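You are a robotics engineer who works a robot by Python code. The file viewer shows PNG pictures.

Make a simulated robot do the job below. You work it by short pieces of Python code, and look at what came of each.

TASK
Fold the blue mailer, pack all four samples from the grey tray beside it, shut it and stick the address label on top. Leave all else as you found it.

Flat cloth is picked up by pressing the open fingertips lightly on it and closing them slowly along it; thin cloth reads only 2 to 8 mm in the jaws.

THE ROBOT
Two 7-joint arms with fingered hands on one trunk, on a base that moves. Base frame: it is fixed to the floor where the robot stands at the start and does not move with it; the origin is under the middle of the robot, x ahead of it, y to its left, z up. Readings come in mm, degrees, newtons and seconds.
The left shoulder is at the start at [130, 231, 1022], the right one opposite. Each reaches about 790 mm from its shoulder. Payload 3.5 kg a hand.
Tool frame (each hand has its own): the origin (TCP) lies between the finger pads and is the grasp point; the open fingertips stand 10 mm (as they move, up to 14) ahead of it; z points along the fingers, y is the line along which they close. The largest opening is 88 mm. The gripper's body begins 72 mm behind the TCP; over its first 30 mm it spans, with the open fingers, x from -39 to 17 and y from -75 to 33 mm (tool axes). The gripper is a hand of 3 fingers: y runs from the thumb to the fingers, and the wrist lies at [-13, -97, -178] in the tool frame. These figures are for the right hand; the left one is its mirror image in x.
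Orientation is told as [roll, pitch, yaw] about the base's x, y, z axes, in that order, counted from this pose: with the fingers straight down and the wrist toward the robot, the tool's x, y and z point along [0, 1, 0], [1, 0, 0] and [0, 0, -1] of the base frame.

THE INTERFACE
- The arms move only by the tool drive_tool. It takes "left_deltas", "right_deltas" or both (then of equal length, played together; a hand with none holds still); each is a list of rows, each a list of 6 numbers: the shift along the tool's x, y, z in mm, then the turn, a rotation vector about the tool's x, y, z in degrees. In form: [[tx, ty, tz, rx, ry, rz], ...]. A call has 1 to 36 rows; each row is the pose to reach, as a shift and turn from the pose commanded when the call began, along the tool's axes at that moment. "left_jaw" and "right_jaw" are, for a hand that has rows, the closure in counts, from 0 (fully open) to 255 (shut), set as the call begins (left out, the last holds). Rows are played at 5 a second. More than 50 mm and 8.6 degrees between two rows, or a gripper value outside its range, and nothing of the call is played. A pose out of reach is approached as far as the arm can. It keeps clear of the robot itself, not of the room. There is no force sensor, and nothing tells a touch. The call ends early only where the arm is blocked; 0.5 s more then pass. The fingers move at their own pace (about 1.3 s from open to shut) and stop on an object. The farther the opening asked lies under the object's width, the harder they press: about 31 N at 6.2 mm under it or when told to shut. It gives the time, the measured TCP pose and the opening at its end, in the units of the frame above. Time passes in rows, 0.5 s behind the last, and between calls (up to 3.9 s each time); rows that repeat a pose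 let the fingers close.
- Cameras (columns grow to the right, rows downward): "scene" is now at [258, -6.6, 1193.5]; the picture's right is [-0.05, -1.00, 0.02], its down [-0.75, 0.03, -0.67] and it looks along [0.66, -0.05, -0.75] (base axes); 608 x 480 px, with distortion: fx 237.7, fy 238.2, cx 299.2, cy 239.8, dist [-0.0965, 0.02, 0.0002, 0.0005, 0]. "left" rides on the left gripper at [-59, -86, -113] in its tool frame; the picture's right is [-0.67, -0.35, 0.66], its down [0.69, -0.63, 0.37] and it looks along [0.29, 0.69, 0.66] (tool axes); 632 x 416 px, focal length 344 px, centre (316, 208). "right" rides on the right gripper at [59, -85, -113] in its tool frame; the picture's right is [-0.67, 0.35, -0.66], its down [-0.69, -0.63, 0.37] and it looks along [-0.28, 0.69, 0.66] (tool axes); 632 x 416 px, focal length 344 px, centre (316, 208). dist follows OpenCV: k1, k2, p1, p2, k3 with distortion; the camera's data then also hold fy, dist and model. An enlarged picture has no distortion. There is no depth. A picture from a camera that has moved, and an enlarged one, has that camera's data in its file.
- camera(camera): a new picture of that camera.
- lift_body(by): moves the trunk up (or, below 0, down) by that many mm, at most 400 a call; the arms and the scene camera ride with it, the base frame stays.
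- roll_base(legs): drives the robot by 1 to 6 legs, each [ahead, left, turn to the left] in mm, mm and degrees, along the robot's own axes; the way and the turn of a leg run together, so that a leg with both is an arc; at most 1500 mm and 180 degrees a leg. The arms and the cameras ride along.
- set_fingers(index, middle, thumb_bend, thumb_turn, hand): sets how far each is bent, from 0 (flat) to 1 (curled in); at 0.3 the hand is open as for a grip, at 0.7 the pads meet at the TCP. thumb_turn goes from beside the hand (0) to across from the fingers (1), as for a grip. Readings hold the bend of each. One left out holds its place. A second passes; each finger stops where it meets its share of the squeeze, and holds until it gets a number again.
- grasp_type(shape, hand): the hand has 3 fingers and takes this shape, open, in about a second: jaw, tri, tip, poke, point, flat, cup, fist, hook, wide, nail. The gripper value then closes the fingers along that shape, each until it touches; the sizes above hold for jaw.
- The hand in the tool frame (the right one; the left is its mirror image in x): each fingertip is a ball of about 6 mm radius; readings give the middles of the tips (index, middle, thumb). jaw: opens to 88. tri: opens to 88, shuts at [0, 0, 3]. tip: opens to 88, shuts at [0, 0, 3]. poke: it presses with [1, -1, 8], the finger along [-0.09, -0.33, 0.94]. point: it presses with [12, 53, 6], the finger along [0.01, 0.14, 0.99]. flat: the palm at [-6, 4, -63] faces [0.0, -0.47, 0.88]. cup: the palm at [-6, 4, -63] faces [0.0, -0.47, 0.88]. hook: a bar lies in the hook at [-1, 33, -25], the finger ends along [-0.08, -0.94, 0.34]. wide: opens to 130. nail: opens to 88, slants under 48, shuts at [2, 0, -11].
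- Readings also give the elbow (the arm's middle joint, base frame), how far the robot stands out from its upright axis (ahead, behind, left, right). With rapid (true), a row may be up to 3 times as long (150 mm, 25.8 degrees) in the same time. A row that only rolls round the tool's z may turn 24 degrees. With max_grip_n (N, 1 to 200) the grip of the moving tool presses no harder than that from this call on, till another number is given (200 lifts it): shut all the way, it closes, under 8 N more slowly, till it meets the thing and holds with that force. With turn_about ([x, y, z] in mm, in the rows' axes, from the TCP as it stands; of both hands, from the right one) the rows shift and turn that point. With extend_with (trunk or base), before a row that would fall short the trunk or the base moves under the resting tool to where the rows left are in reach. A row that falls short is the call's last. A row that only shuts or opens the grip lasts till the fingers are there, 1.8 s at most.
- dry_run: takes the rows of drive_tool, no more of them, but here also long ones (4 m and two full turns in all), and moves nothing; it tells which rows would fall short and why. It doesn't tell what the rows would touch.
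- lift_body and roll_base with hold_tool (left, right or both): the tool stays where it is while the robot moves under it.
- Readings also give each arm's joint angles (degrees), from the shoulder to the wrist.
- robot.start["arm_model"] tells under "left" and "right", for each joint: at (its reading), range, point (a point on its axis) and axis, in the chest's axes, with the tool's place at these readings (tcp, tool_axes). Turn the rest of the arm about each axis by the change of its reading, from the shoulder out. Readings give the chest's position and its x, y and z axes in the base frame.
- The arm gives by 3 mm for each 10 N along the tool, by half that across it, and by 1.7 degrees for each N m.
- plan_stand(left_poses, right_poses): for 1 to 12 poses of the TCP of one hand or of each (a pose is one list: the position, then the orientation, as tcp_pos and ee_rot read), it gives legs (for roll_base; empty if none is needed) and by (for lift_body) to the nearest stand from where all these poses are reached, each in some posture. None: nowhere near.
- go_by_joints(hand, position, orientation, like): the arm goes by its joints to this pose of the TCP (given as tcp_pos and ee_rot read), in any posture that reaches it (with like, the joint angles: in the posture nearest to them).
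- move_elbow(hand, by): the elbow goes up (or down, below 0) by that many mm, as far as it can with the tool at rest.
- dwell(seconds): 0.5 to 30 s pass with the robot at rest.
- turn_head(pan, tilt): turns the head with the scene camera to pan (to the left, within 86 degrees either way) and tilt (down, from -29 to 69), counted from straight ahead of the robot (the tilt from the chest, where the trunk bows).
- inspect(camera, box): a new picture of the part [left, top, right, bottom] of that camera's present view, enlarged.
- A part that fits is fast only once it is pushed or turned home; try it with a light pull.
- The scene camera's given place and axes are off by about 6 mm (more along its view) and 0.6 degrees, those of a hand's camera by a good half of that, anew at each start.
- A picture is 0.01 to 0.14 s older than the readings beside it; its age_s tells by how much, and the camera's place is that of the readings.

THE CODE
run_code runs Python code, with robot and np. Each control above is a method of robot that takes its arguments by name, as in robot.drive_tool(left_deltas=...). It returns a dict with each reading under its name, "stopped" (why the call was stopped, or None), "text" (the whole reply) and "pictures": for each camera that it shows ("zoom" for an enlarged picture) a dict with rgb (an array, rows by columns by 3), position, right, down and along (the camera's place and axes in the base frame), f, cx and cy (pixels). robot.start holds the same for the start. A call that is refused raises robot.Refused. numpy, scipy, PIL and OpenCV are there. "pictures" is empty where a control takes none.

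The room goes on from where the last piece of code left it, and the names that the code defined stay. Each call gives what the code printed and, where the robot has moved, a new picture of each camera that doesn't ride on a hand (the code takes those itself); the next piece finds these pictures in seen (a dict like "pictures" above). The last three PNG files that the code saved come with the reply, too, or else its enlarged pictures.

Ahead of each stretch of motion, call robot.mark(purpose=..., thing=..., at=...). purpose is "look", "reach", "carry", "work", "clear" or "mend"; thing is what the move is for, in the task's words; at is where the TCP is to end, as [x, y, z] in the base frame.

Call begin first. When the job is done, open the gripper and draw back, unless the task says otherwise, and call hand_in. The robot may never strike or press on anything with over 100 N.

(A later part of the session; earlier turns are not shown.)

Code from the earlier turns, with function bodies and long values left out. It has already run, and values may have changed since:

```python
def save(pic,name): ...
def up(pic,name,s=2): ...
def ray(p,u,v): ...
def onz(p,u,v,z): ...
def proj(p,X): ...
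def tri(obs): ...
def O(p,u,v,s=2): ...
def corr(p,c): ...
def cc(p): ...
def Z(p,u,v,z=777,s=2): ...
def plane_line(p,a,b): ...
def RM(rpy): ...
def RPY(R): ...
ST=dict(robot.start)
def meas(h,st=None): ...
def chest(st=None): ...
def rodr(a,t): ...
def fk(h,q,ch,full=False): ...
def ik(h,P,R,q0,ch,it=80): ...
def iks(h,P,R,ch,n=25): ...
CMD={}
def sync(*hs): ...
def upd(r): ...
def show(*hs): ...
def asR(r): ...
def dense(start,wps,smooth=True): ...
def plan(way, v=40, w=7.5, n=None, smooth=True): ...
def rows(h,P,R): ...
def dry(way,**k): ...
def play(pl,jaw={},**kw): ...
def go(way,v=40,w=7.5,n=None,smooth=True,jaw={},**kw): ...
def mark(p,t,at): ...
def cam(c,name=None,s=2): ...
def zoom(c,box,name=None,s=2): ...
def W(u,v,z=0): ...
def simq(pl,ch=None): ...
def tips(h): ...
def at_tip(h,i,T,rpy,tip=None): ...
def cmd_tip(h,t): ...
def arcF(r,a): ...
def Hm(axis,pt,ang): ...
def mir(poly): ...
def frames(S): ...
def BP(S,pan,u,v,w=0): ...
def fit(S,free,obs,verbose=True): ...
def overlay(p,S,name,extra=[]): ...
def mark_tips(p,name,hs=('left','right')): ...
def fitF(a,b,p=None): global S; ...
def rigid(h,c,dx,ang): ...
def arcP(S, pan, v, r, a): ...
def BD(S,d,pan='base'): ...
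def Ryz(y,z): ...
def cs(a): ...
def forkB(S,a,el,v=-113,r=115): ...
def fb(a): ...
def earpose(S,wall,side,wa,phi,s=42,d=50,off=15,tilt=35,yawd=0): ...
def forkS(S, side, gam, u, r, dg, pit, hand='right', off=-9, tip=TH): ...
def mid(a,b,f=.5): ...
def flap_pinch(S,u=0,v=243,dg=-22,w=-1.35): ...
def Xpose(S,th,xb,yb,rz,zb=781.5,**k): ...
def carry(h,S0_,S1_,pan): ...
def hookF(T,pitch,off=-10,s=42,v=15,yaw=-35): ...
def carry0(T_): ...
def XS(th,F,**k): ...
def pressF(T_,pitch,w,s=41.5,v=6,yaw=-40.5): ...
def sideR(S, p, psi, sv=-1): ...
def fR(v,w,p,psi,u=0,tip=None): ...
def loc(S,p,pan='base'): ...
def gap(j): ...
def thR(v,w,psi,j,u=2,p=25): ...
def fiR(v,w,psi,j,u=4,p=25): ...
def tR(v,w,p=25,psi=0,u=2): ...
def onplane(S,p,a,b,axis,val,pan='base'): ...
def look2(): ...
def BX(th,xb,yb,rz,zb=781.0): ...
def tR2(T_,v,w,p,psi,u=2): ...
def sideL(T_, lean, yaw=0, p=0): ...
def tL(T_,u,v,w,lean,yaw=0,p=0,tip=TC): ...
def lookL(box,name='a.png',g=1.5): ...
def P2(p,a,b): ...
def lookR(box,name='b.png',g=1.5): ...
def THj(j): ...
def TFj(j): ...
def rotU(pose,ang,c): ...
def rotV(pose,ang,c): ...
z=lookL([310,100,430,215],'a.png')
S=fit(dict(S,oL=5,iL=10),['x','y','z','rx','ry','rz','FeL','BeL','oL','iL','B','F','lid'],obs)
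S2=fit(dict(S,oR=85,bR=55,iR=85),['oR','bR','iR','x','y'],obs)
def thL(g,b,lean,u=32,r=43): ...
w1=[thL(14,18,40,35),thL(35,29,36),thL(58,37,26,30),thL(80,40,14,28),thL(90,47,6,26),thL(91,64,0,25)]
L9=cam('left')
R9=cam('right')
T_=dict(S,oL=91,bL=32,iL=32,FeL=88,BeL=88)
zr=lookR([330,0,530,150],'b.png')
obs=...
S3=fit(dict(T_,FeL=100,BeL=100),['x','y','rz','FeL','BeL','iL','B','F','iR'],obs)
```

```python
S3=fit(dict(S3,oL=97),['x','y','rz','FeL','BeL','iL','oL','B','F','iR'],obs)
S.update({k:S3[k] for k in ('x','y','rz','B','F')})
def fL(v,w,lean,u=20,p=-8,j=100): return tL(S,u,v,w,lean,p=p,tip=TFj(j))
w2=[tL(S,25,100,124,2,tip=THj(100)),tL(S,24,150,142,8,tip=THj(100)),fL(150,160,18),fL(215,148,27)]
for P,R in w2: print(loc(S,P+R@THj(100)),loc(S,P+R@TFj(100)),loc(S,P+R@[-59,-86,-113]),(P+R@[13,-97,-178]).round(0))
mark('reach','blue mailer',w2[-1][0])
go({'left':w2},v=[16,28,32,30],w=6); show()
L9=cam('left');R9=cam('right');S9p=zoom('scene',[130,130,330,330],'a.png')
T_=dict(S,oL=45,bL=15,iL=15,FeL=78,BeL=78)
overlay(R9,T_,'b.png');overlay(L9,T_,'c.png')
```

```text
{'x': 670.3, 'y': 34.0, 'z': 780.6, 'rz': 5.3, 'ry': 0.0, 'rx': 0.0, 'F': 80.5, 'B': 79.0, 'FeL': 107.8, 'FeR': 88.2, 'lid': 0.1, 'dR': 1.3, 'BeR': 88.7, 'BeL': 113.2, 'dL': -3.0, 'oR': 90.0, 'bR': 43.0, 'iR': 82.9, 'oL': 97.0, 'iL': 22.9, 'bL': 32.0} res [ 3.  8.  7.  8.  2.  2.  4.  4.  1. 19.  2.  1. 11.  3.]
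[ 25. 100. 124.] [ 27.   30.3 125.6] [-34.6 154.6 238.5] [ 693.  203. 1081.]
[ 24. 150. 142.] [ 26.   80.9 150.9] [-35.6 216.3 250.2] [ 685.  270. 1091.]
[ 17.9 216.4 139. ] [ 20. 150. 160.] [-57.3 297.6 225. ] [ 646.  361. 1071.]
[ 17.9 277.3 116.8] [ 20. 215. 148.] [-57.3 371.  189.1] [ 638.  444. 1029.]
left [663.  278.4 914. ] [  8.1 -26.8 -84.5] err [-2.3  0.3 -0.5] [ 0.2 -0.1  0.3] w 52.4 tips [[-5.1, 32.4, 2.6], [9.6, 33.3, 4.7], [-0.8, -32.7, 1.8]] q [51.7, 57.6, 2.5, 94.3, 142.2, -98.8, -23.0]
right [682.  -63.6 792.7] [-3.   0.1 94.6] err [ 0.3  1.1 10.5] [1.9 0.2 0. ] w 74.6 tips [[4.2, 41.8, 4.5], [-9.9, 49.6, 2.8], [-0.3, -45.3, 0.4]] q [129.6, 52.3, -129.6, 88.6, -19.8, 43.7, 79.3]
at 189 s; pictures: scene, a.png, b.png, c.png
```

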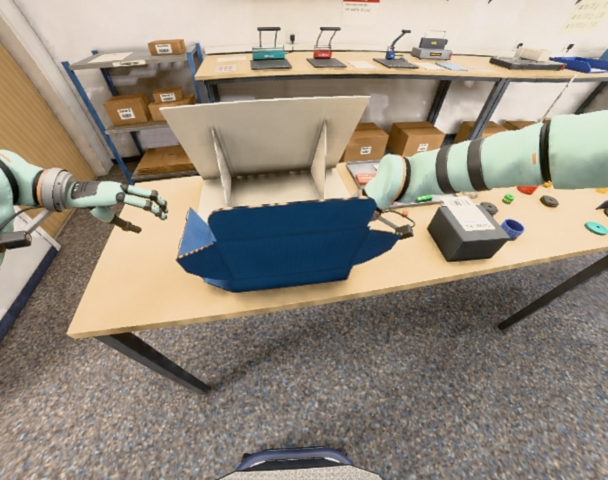

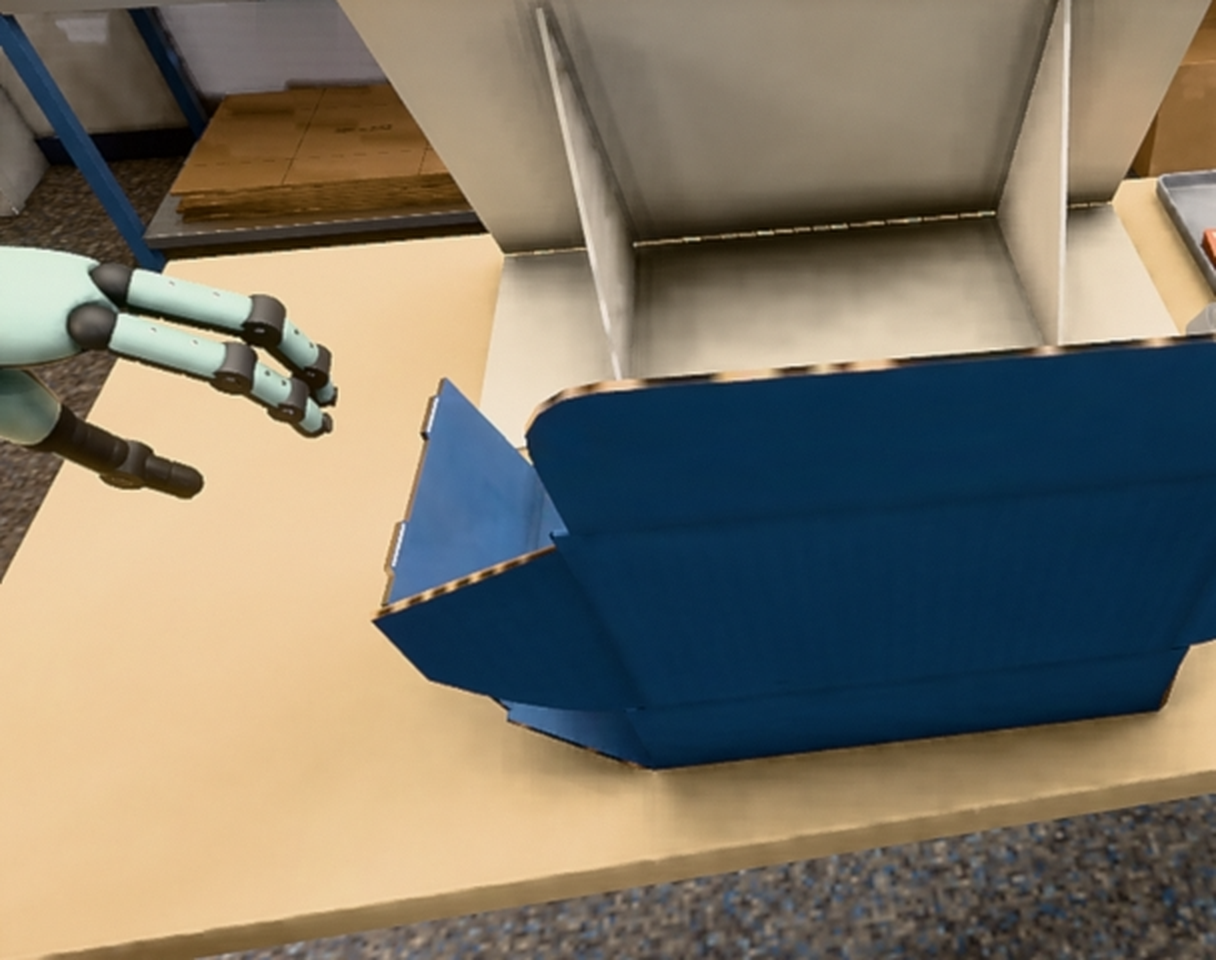

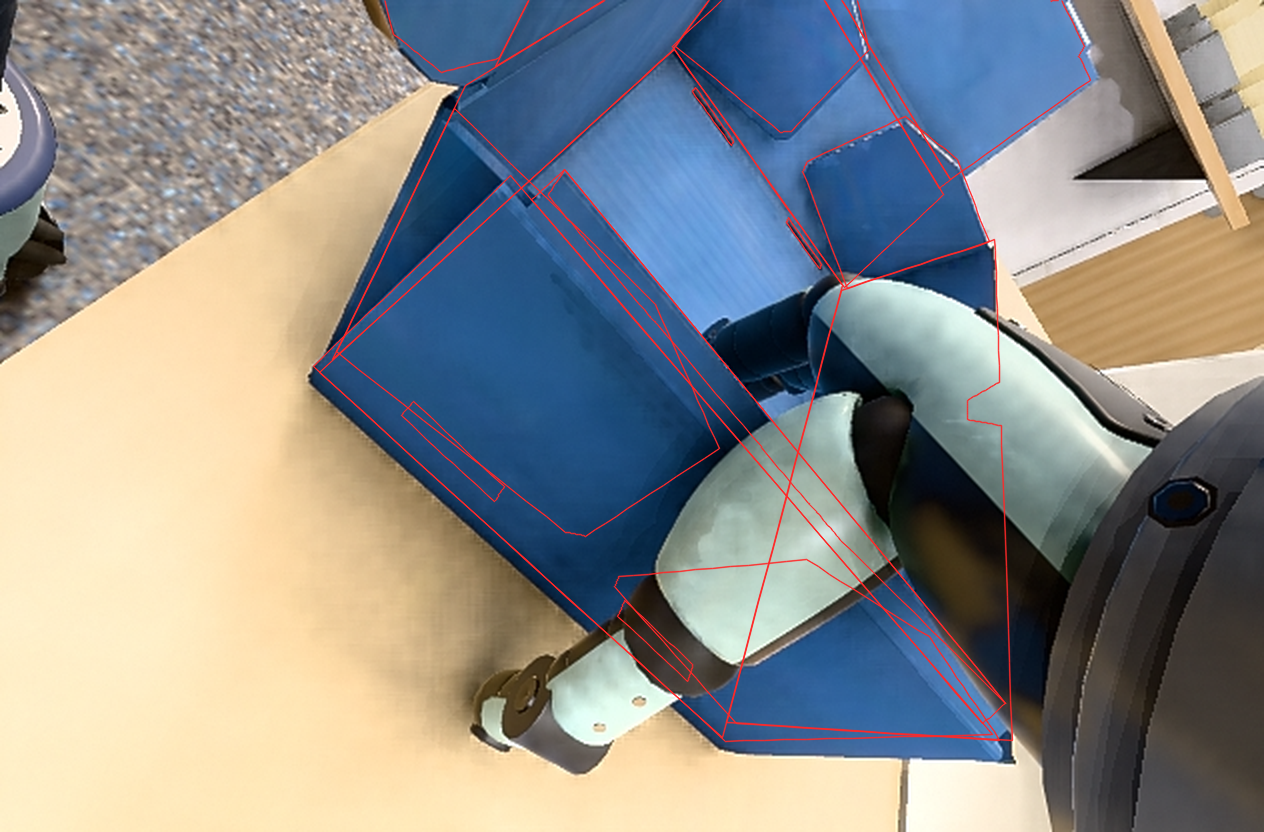

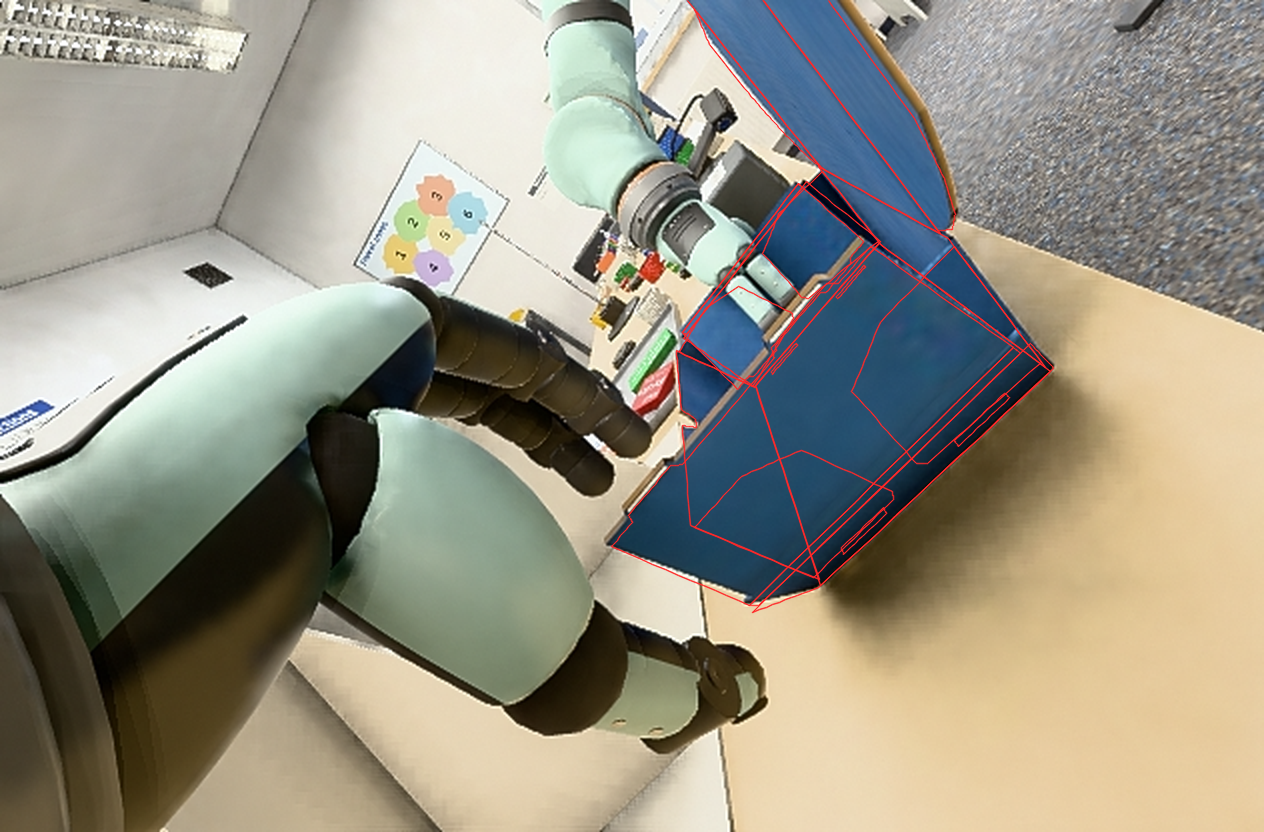

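```python
J=125
w3=[fL(208,112,28,j=J),fL(186,93,28,j=J),fL(150,103,28,j=J),fL(118,108,26,j=J),fL(80,100,20,p=-10,j=J),fL(64,80,14,p=-14,j=J),fL(66,62,16,p=-18,j=J)]
for P,R in w3: print(loc(S,P+R@THj(J)),loc(S,P+R@TFj(J)),loc(S,P+R@[-59,-86,-113]),(P+R@[13,-97,-178]).round(0))
mark('work','blue mailer',w3[-1][0])
go({'left':w3},v=[24,20,22,22,18,14,10],w=6,jaw={'left':J}); show()
L9=cam('left');R9=cam('right')
T_=dict(S,oL=91,bL=50,iL=62,FeL=88,BeL=88)
overlay(R9,T_,'b.png');overlay(L9,T_,'c.png'); zr=lookR([330,0,530,150],'a.png')
```

```text
[ 17.9 262.   83.9] [ 20. 208. 112.] [-57.3 360.8 152.5] [639. 435. 992.]
[ 17.9 240.   64.9] [ 20. 186.  93.] [-57.3 338.8 133.5] [641. 413. 973.]
[ 17.9 204.   74.9] [ 20. 150. 103.] [-57.3 302.8 143.5] [644. 377. 983.]
[ 17.9 172.9  81.8] [ 20. 118. 108.] [-57.3 269.3 153.8] [647. 342. 995.]
[ 17.9 137.3  79.6] [ 20.  80. 100.] [-61.  224.7 158.7] [ 646.  292. 1006.]
[ 17.8 123.1  65.6] [20. 64. 80.] [-68.1 200.3 147.8] [ 636.  260. 1002.]
[ 17.8 124.5  45.4] [20. 66. 62.] [-74.8 202.9 118.9] [623. 265. 976.]
left [676.3 127.6 835.5] [ 18.1 -16.1 -84.6] err [-2.3 -1.1 -0.7] [-0.1 -0.1  0.2] w 45.5 tips [[-5.0, 29.2, 2.8], [9.7, 27.8, 3.6], [0.6, -28.8, 1.1]] q [55.6, 40.3, -14.4, 107.7, 100.6, -85.5, -15.6]
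right [681.9 -63.6 792.5] [-3.   0.2 94.7] err [ 0.2  1.1 10.3] [1.8 0.1 0.1] w 74.3 tips [[4.2, 41.8, 4.5], [-8.9, 49.6, 3.2], [0.8, -46.3, 0.9]] q [129.4, 52.2, -129.5, 88.5, -19.8, 43.6, 79.3]
at 193 s; pictures: scene, b.png, c.png, a.png
```

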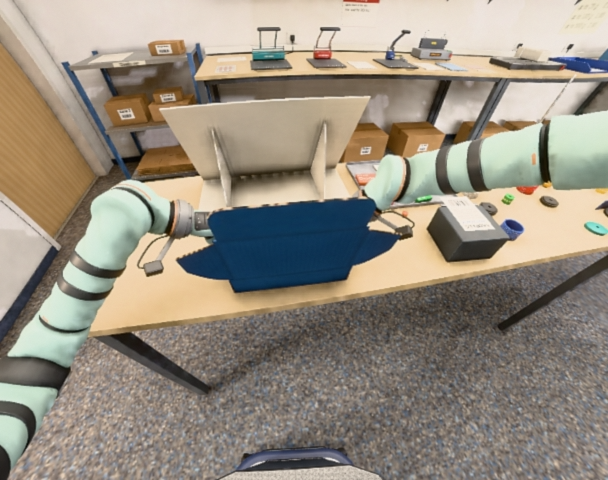

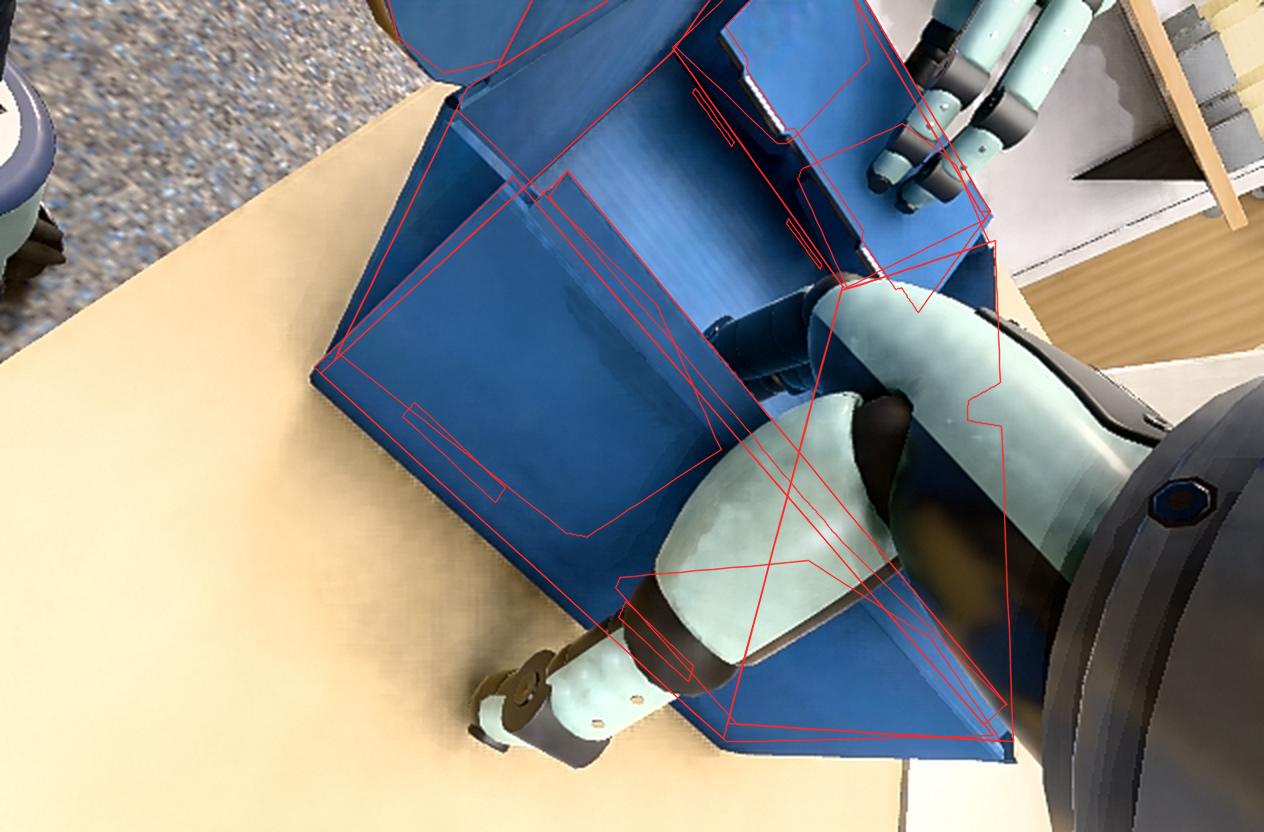

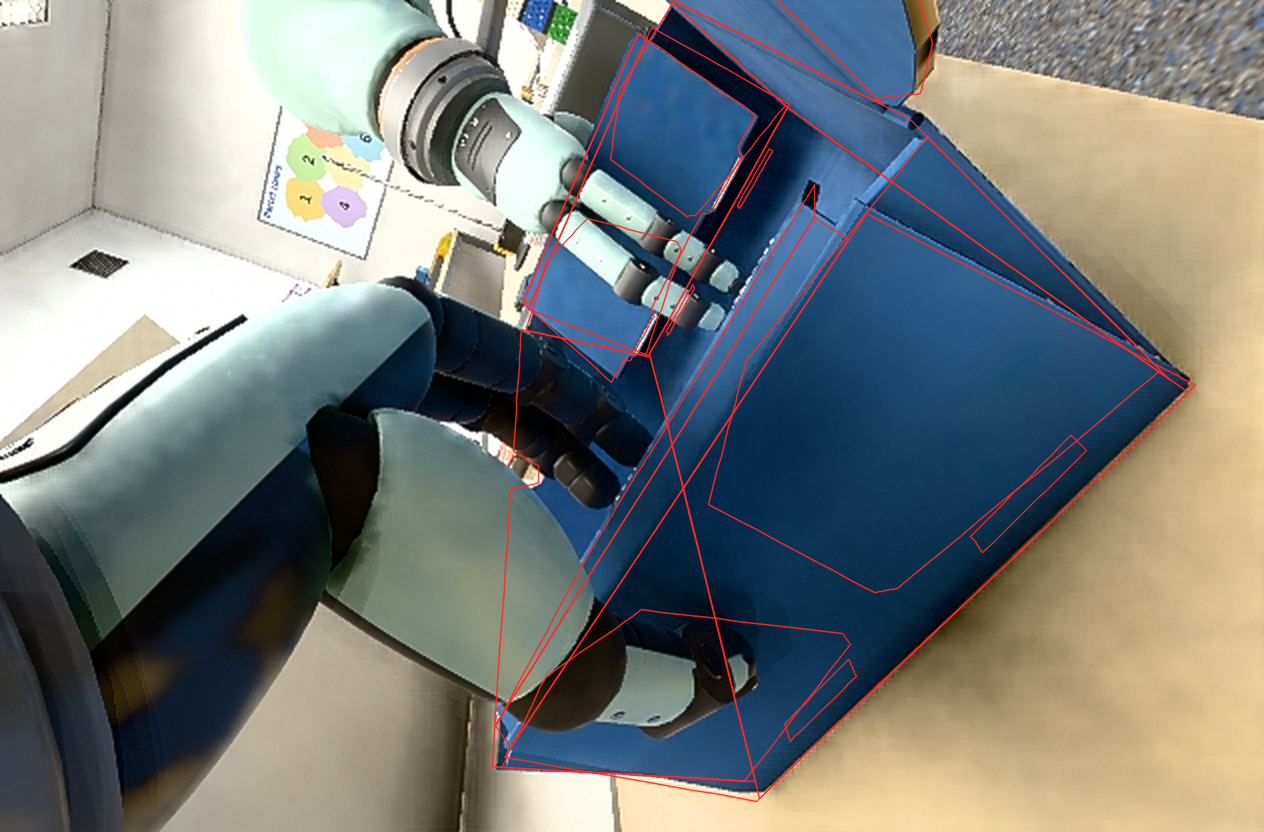

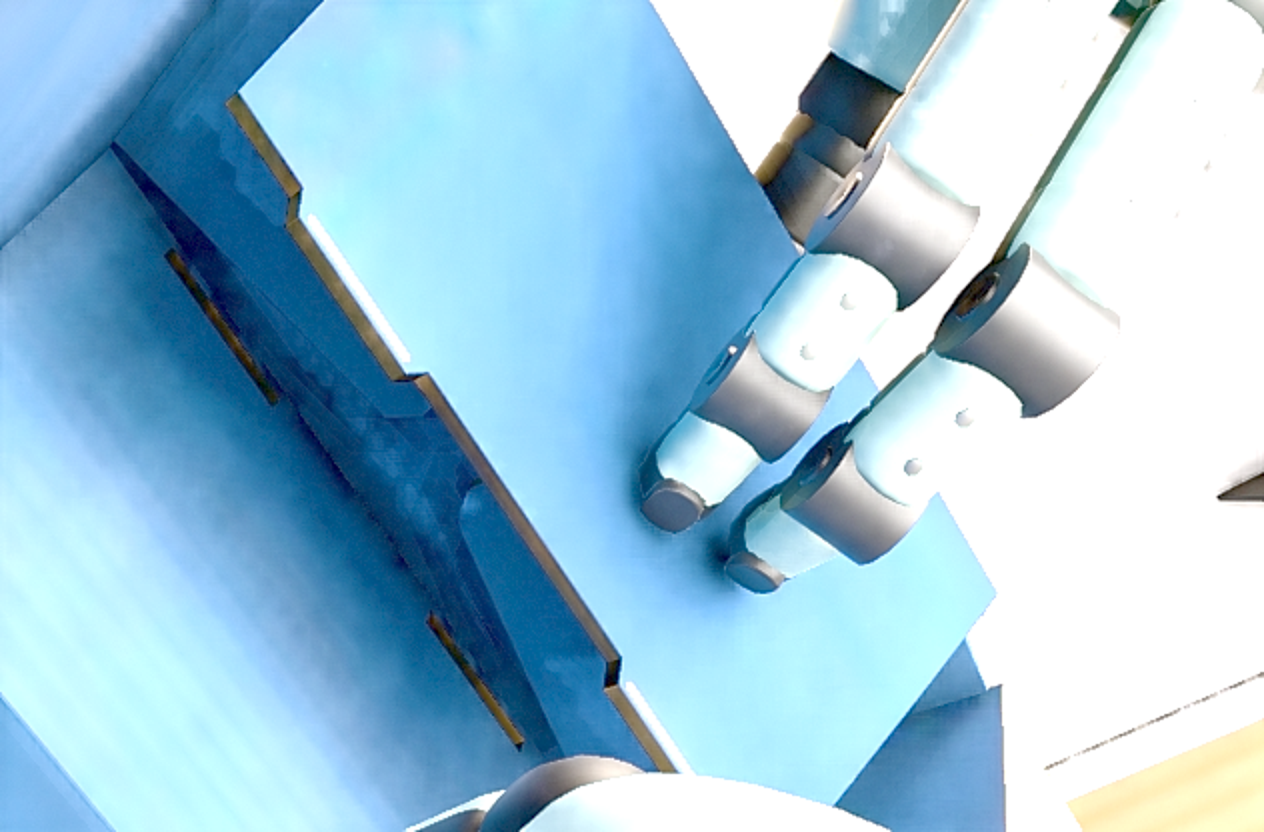

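```python
mark('work','blue mailer',tL(S,22,112,19,5,p=-28)[0])
go({'left':[fL(70,47,19,p=-22,j=130)]},v=8,w=6,jaw={'left':130})
go({'left':[fL(80,32,14,p=-26,u=21,j=170)]},v=7,w=6,jaw={'left':172})
go({'left':[tL(S,22,108,21,9,p=-28),tL(S,22,112,19,5,p=-28)]},v=4,w=4,jaw={'left':255}); show()
L9=cam('left','c.png');R9=cam('right','b.png'); zr=lookR([330,0,530,150],'a.png')
```

```text
left [675.8 138.3 812.8] [ 28.9  -7.5 -85.8] err [-4.6 -8.2 10.8] [-2.4 -1.1 -1. ] w 33.2 tips [[-1.4, 30.2, 2.9], [11.0, 26.9, 2.1], [0.2, -15.0, 0.8]] q [51.7, 39.7, -15.9, 113.5, 87.8, -86.0, -19.0]
right [679.8 -65.1 791.5] [-3.3  0.  94.3] err [-1.9 -0.4  9.3] [ 2.  -0.1 -0.3] w 77.9 tips [[4.2, 43.1, 4.4], [-10.0, 52.5, 3.1], [1.4, -47.1, 0.6]] q [129.0, 51.9, -129.4, 88.1, -19.6, 43.2, 79.4]
at 197 s; pictures: scene, c.png, b.png, a.png
```

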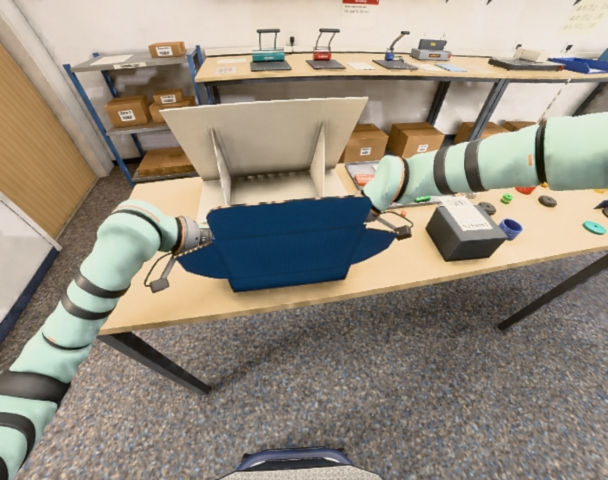

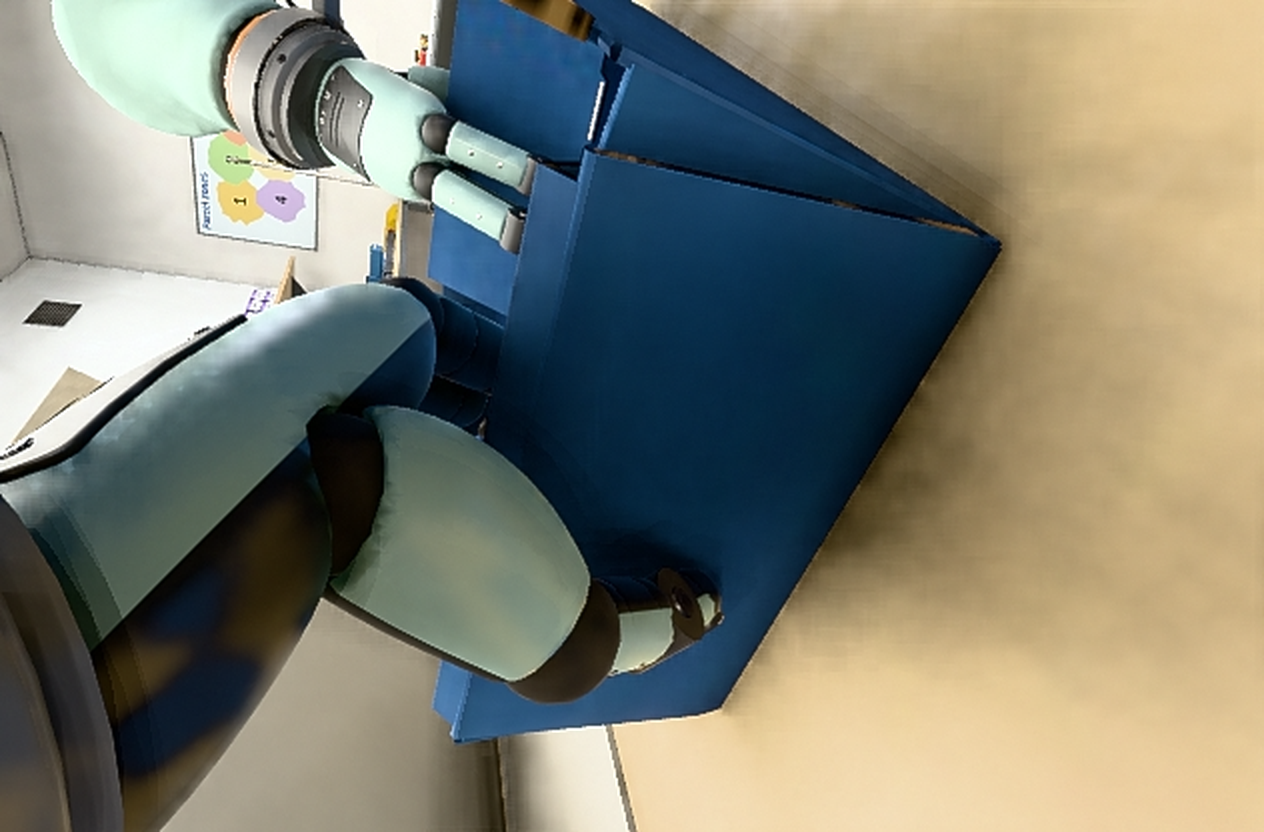

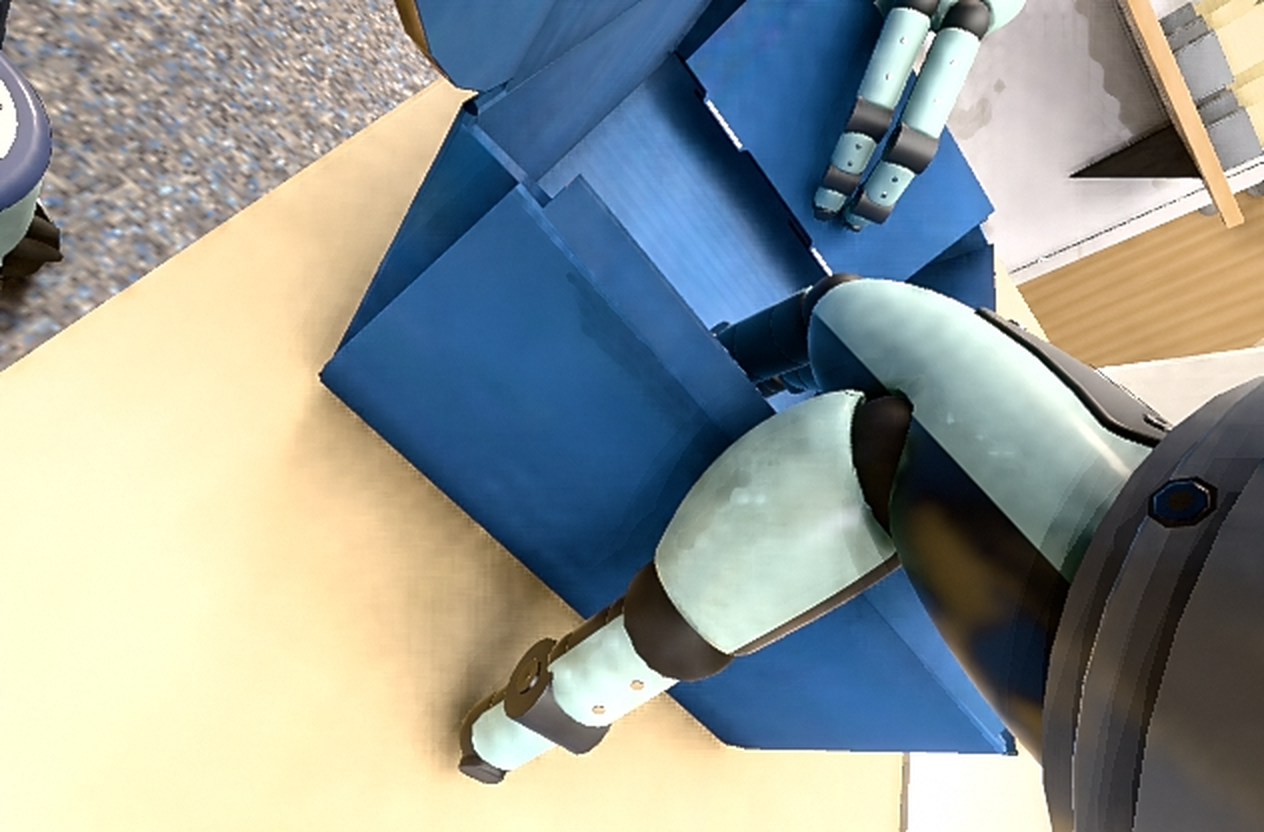

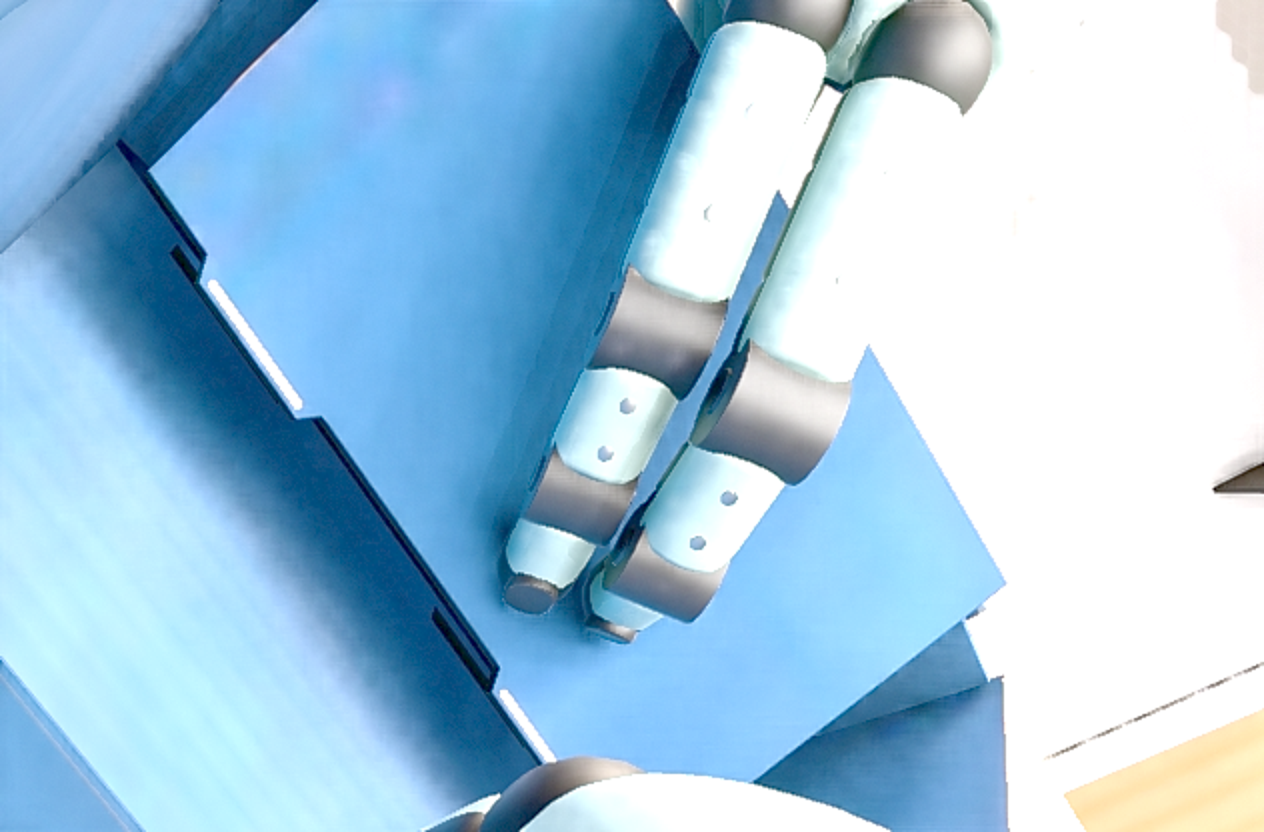

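```python
z=lookL([245,5,345,105],'a.png'); z2=lookL([200,310,280,385],'b.png'); zr=lookR([450,80,520,150],'c.png')
for t in tips('left'): print(loc(S,t))
```

```text
[14.8 73.8 33.3]
[25.5 77.8 39.6]
[ 16.1 119.4  29.9]
at 197 s; pictures: a.png, b.png, c.png
```

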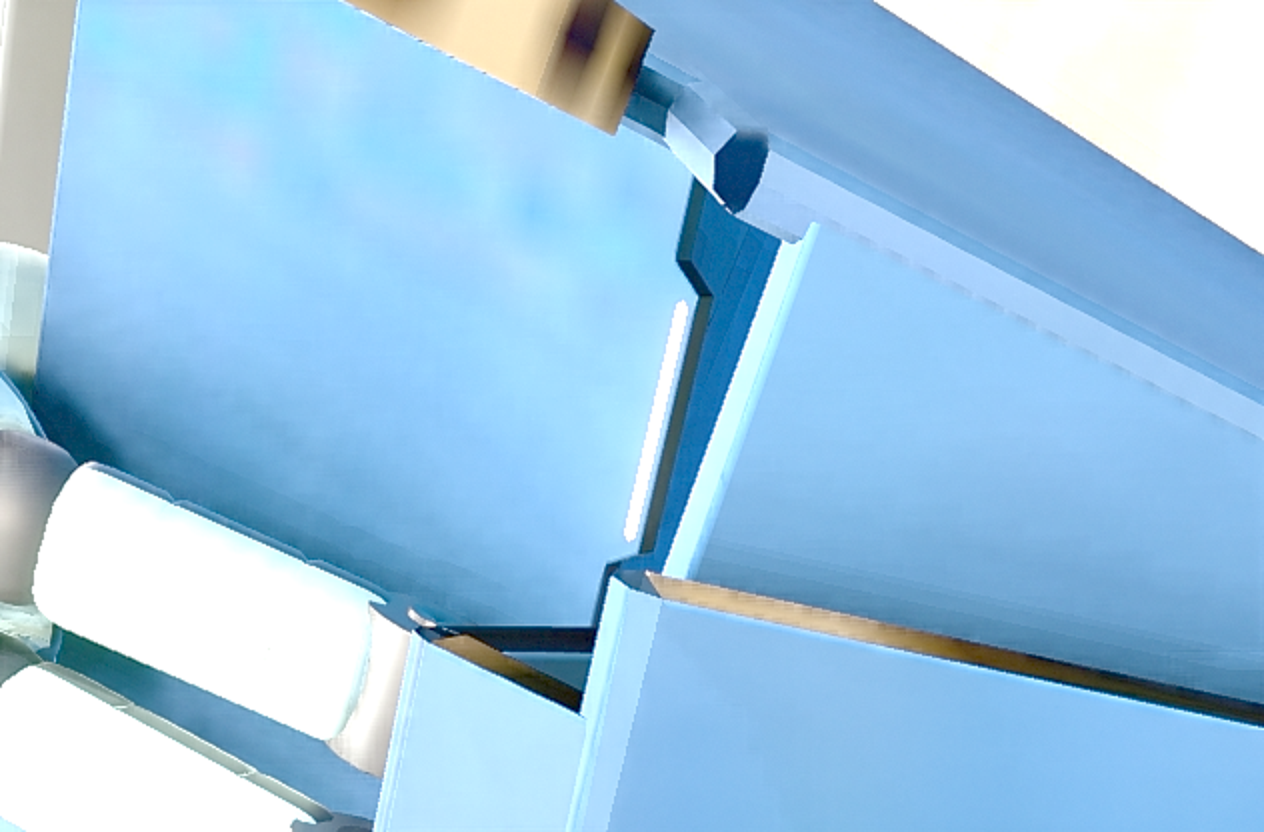

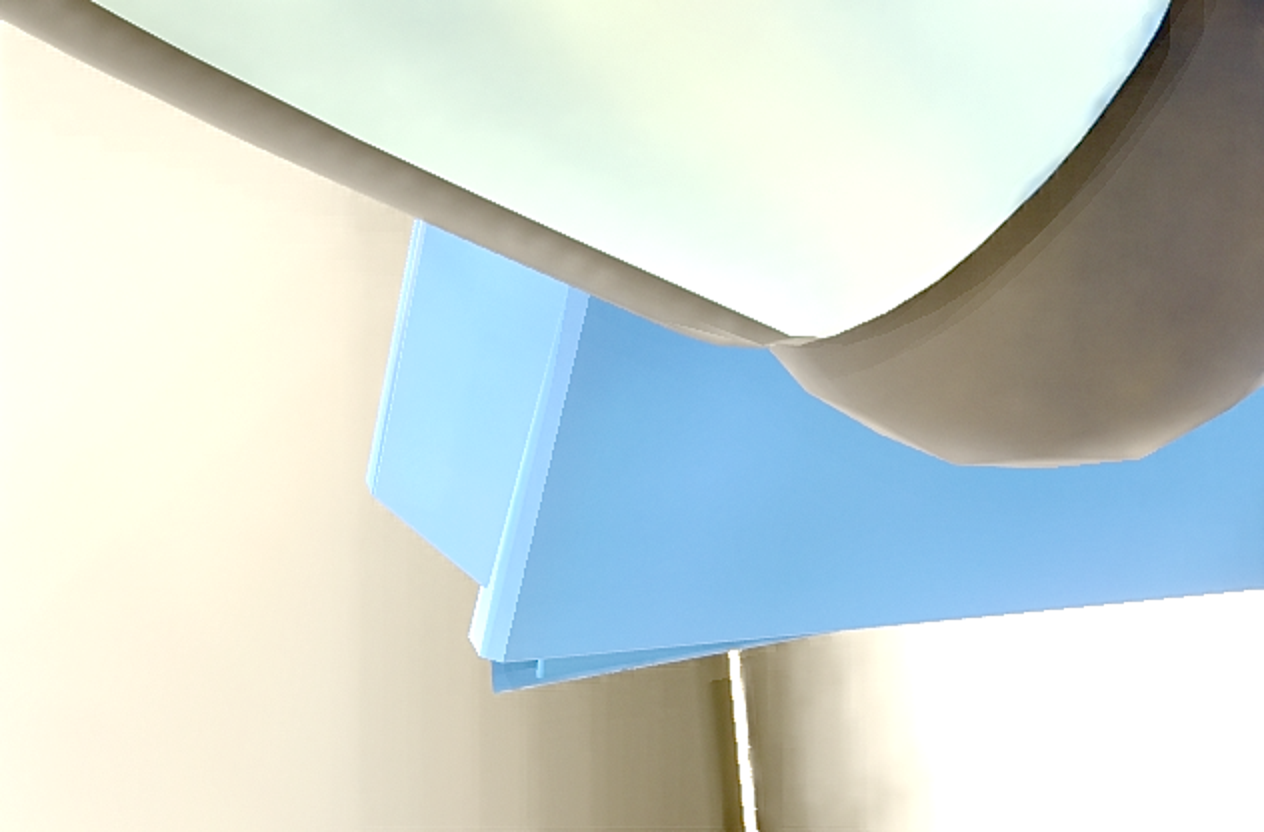

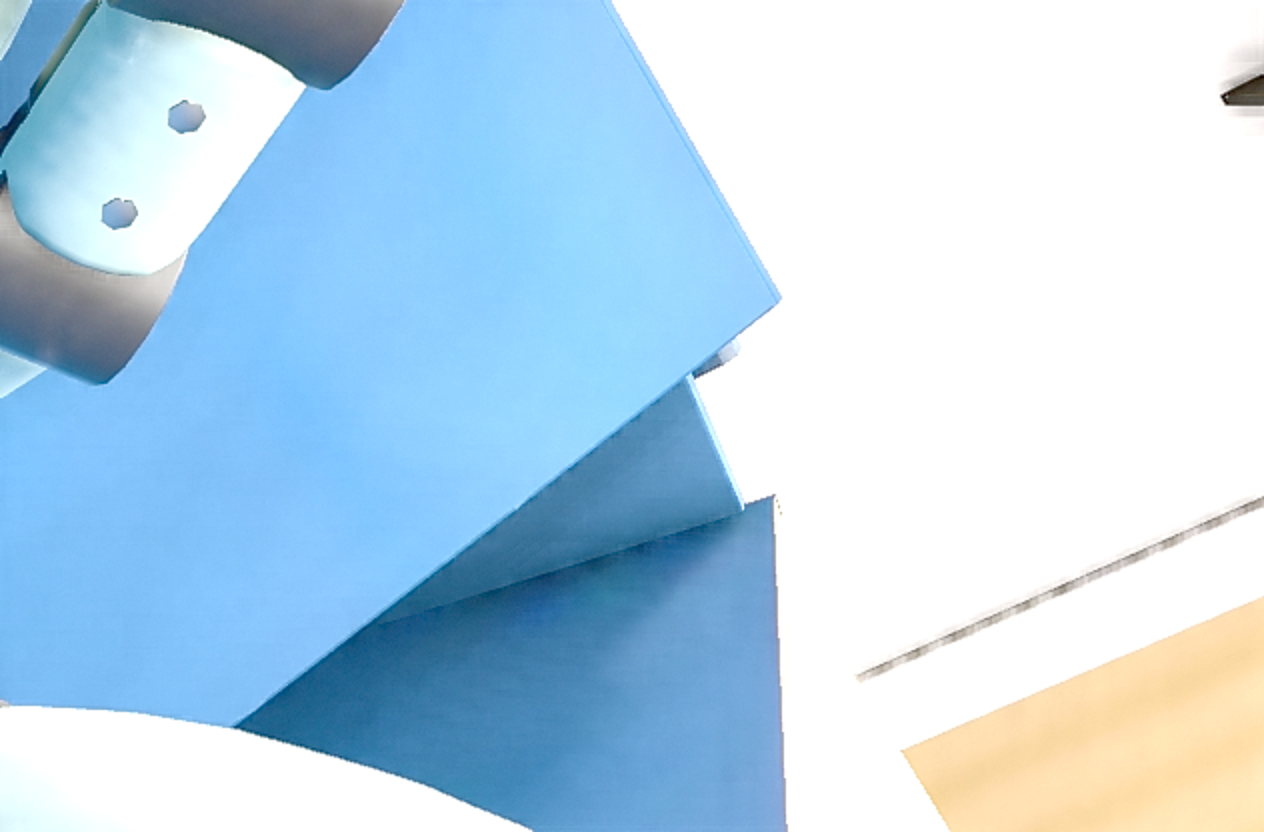

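```python
Pl,Rl=meas('left'); Pr,Rr=CMD['right']
hold=(Pl+[3,1.5,-9],CMD['left'][1])
mark('mend','blue mailer',[690,-110,930])
go({'left':[hold],'right':[(Pr+[0,0,13],Rr)]},v=5)
r=upd(robot.set_fingers(index=0.1,middle=0.1,thumb_bend=0.0,hand='right')); show()
Pr=CMD['right'][0]
go({'right':[(Pr+[0,-8,30],[-3,-6,93]),(Pr+[3,-22,80],[-3,-10,90]),(Pr+[5,-35,135],[-3,-10,88])]},v=[12,22,30]); show()
L9=cam('left','c.png');R9=cam('right','b.png')
```

```text
left [675.7 136.7 813.2] [ 28.8  -7.  -85.4] err [-3.1 -3.1  9.4] [-1.9 -1.  -0.6] w 32.6 tips [[-2.0, 29.2, 2.3], [11.4, 27.8, 1.7], [0.2, -16.1, 1.3]] q [52.3, 39.8, -16.6, 114.3, 87.1, -86.7, -17.2]
right [681.4 -65.4 796.4] [-3.   2.  94.6] err [-0.3 -0.7  1.2] [ 0. -0.  0.] w 117.1 tips [[7.6, 66.3, -6.9], [-9.1, 77.5, -6.4], [-0.9, -64.6, -6.4]] q [131.2, 51.1, -131.0, 88.3, -20.6, 44.0, 80.8]
left [675.7 136.7 813.1] [ 28.8  -6.9 -85.4] err [-3.1 -3.1  9.3] [-1.8 -1.  -0.6] w 32.6 tips [[-2.0, 29.2, 2.3], [11.4, 27.8, 1.7], [0.2, -16.1, 1.3]] q [52.4, 39.8, -16.7, 114.2, 87.0, -86.8, -17.1]
right [686.9 -99.9 932. ] [ -3.2 -10.   88.2] err [ 0.2 -0.2  1.8] [-0.  -0.2  0.2] w 120.6 tips [[7.6, 71.7, -9.7], [-9.1, 77.5, -6.4], [-1.8, -65.1, -6.4]] q [140.8, 66.9, -127.4, 89.5, -20.7, 57.1, 81.7]
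at 202 s; pictures: scene, c.png, b.png
```

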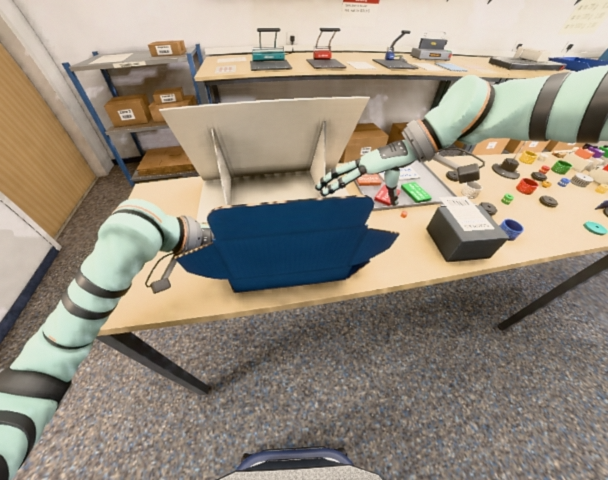

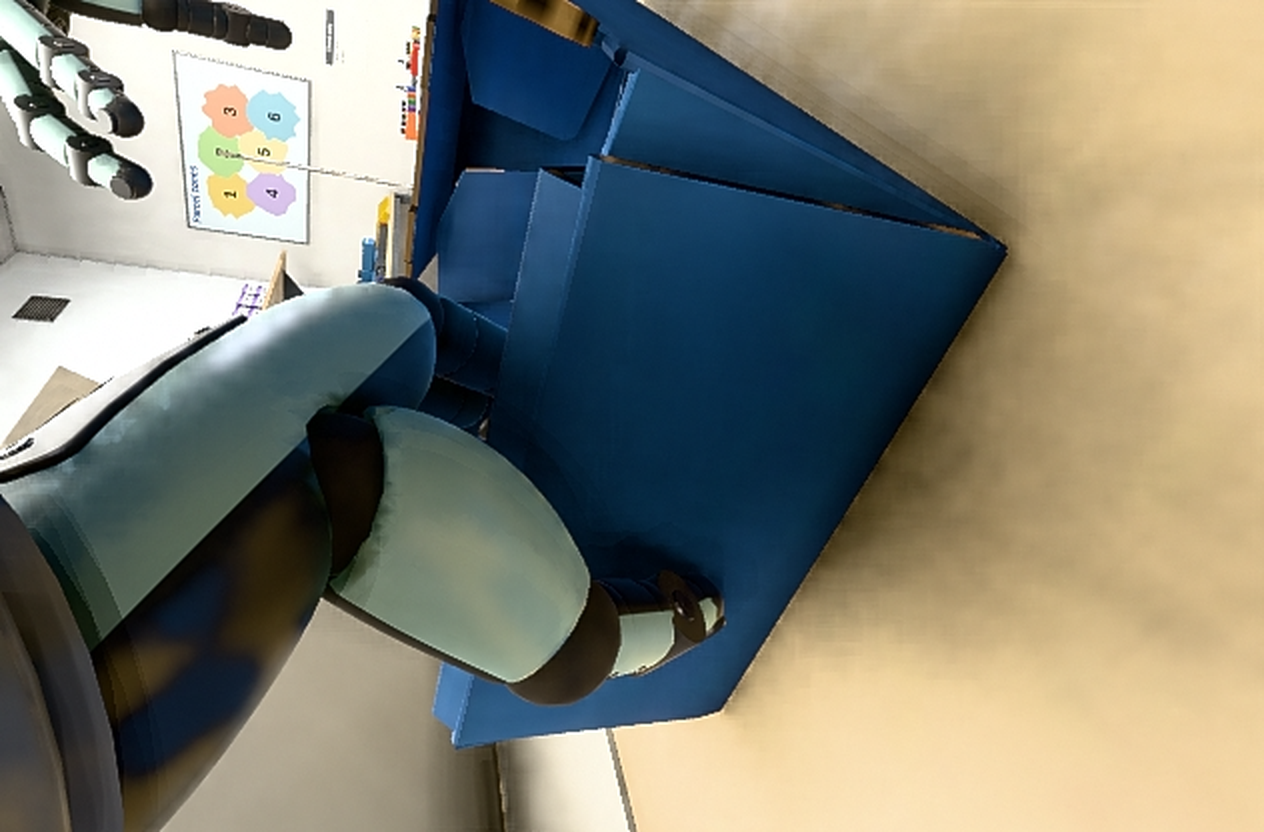

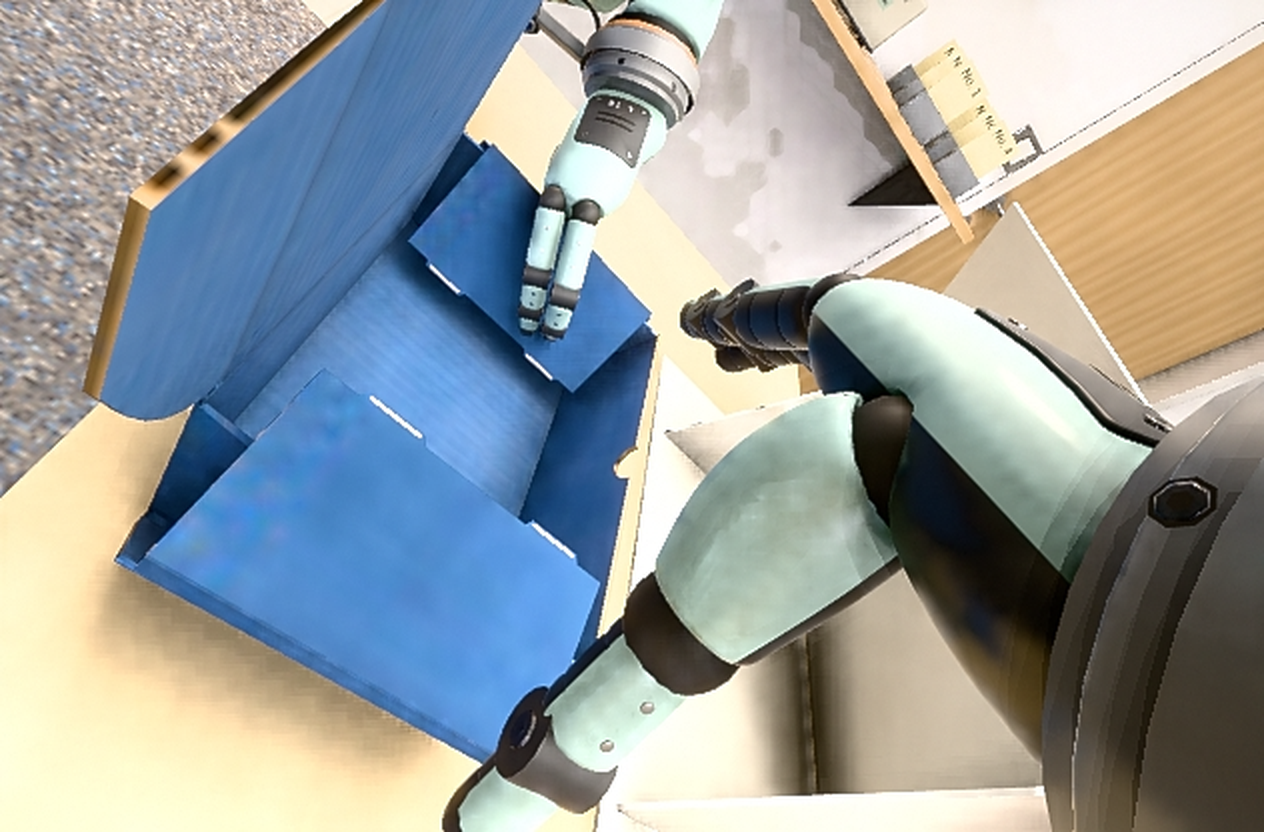

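```python
obs=[(('iR',-61.3,-255.4,-2.7),R9,323,368),(('iR',61.3,-255.4,-2.7),R9,600,580),(('oR',-68,-183,-2.7),R9,115,560),(('iL',-61.3,255.4,-2.7),R9,409,241),(('iL',61.3,255.4,-2.7),R9,570,391),(('bL',64,189,-1.5),R9,650,312),(('bL',-64,189,-1.5),R9,487,153),(('F',134.8,111),R9,654,336),(('F',134.8,11),R9,635,447),(('dR',-238.3,-161.6),R9,146,207),(('B',-136.3,-111),R9,203,404),(('oL',-68,115.2,-2.7),L9,1005,252),(('oL',68,115.2,-2.7),L9,722,709),(('oL',-68,183,-2.7),L9,592,158),(('oL',68,183,-2.7),L9,455,747),(('bL',-64,189,-2.7),L9,540,171),(('B',-136.3,111),L9,622,55)]
S=fit(dict(S,oL=94,bL=38,iL=105,oR=60,bR=35,iR=70,FeL=95,BeL=95,FeR=78,BeR=78),['x','y','rz','B','F','oL','bL','iL','oR','iR','lid'],obs)
overlay(R9,S,'b.png');overlay(L9,S,'c.png')
for t in tips('left'): print(loc(S,t))
print(loc(S,meas('left')[0]))
```

```text
{'x': 671.0, 'y': 29.9, 'z': 780.6, 'rz': 5.0, 'ry': 0.0, 'rx': 0.0, 'F': 81.7, 'B': 80.0, 'FeL': 95.0, 'FeR': 78.0, 'lid': -2.6, 'dR': 1.3, 'BeR': 78.0, 'BeL': 95.0, 'dL': -3.0, 'oR': 57.9, 'bR': 35.0, 'iR': 73.2, 'oL': 89.3, 'iL': 108.3, 'bL': 45.1} res [ 2.  4.  2.  2.  1.  4. 11.  4.  1.  1.  4.  4.  9. 11. 11.  1. 19.]
[13.2 77.4 33.4]
[24.8 79.6 40.2]
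[ 14.9 123.   29.8]
[ 14.  107.   32.8]
at 202 s; pictures: b.png, c.png
```

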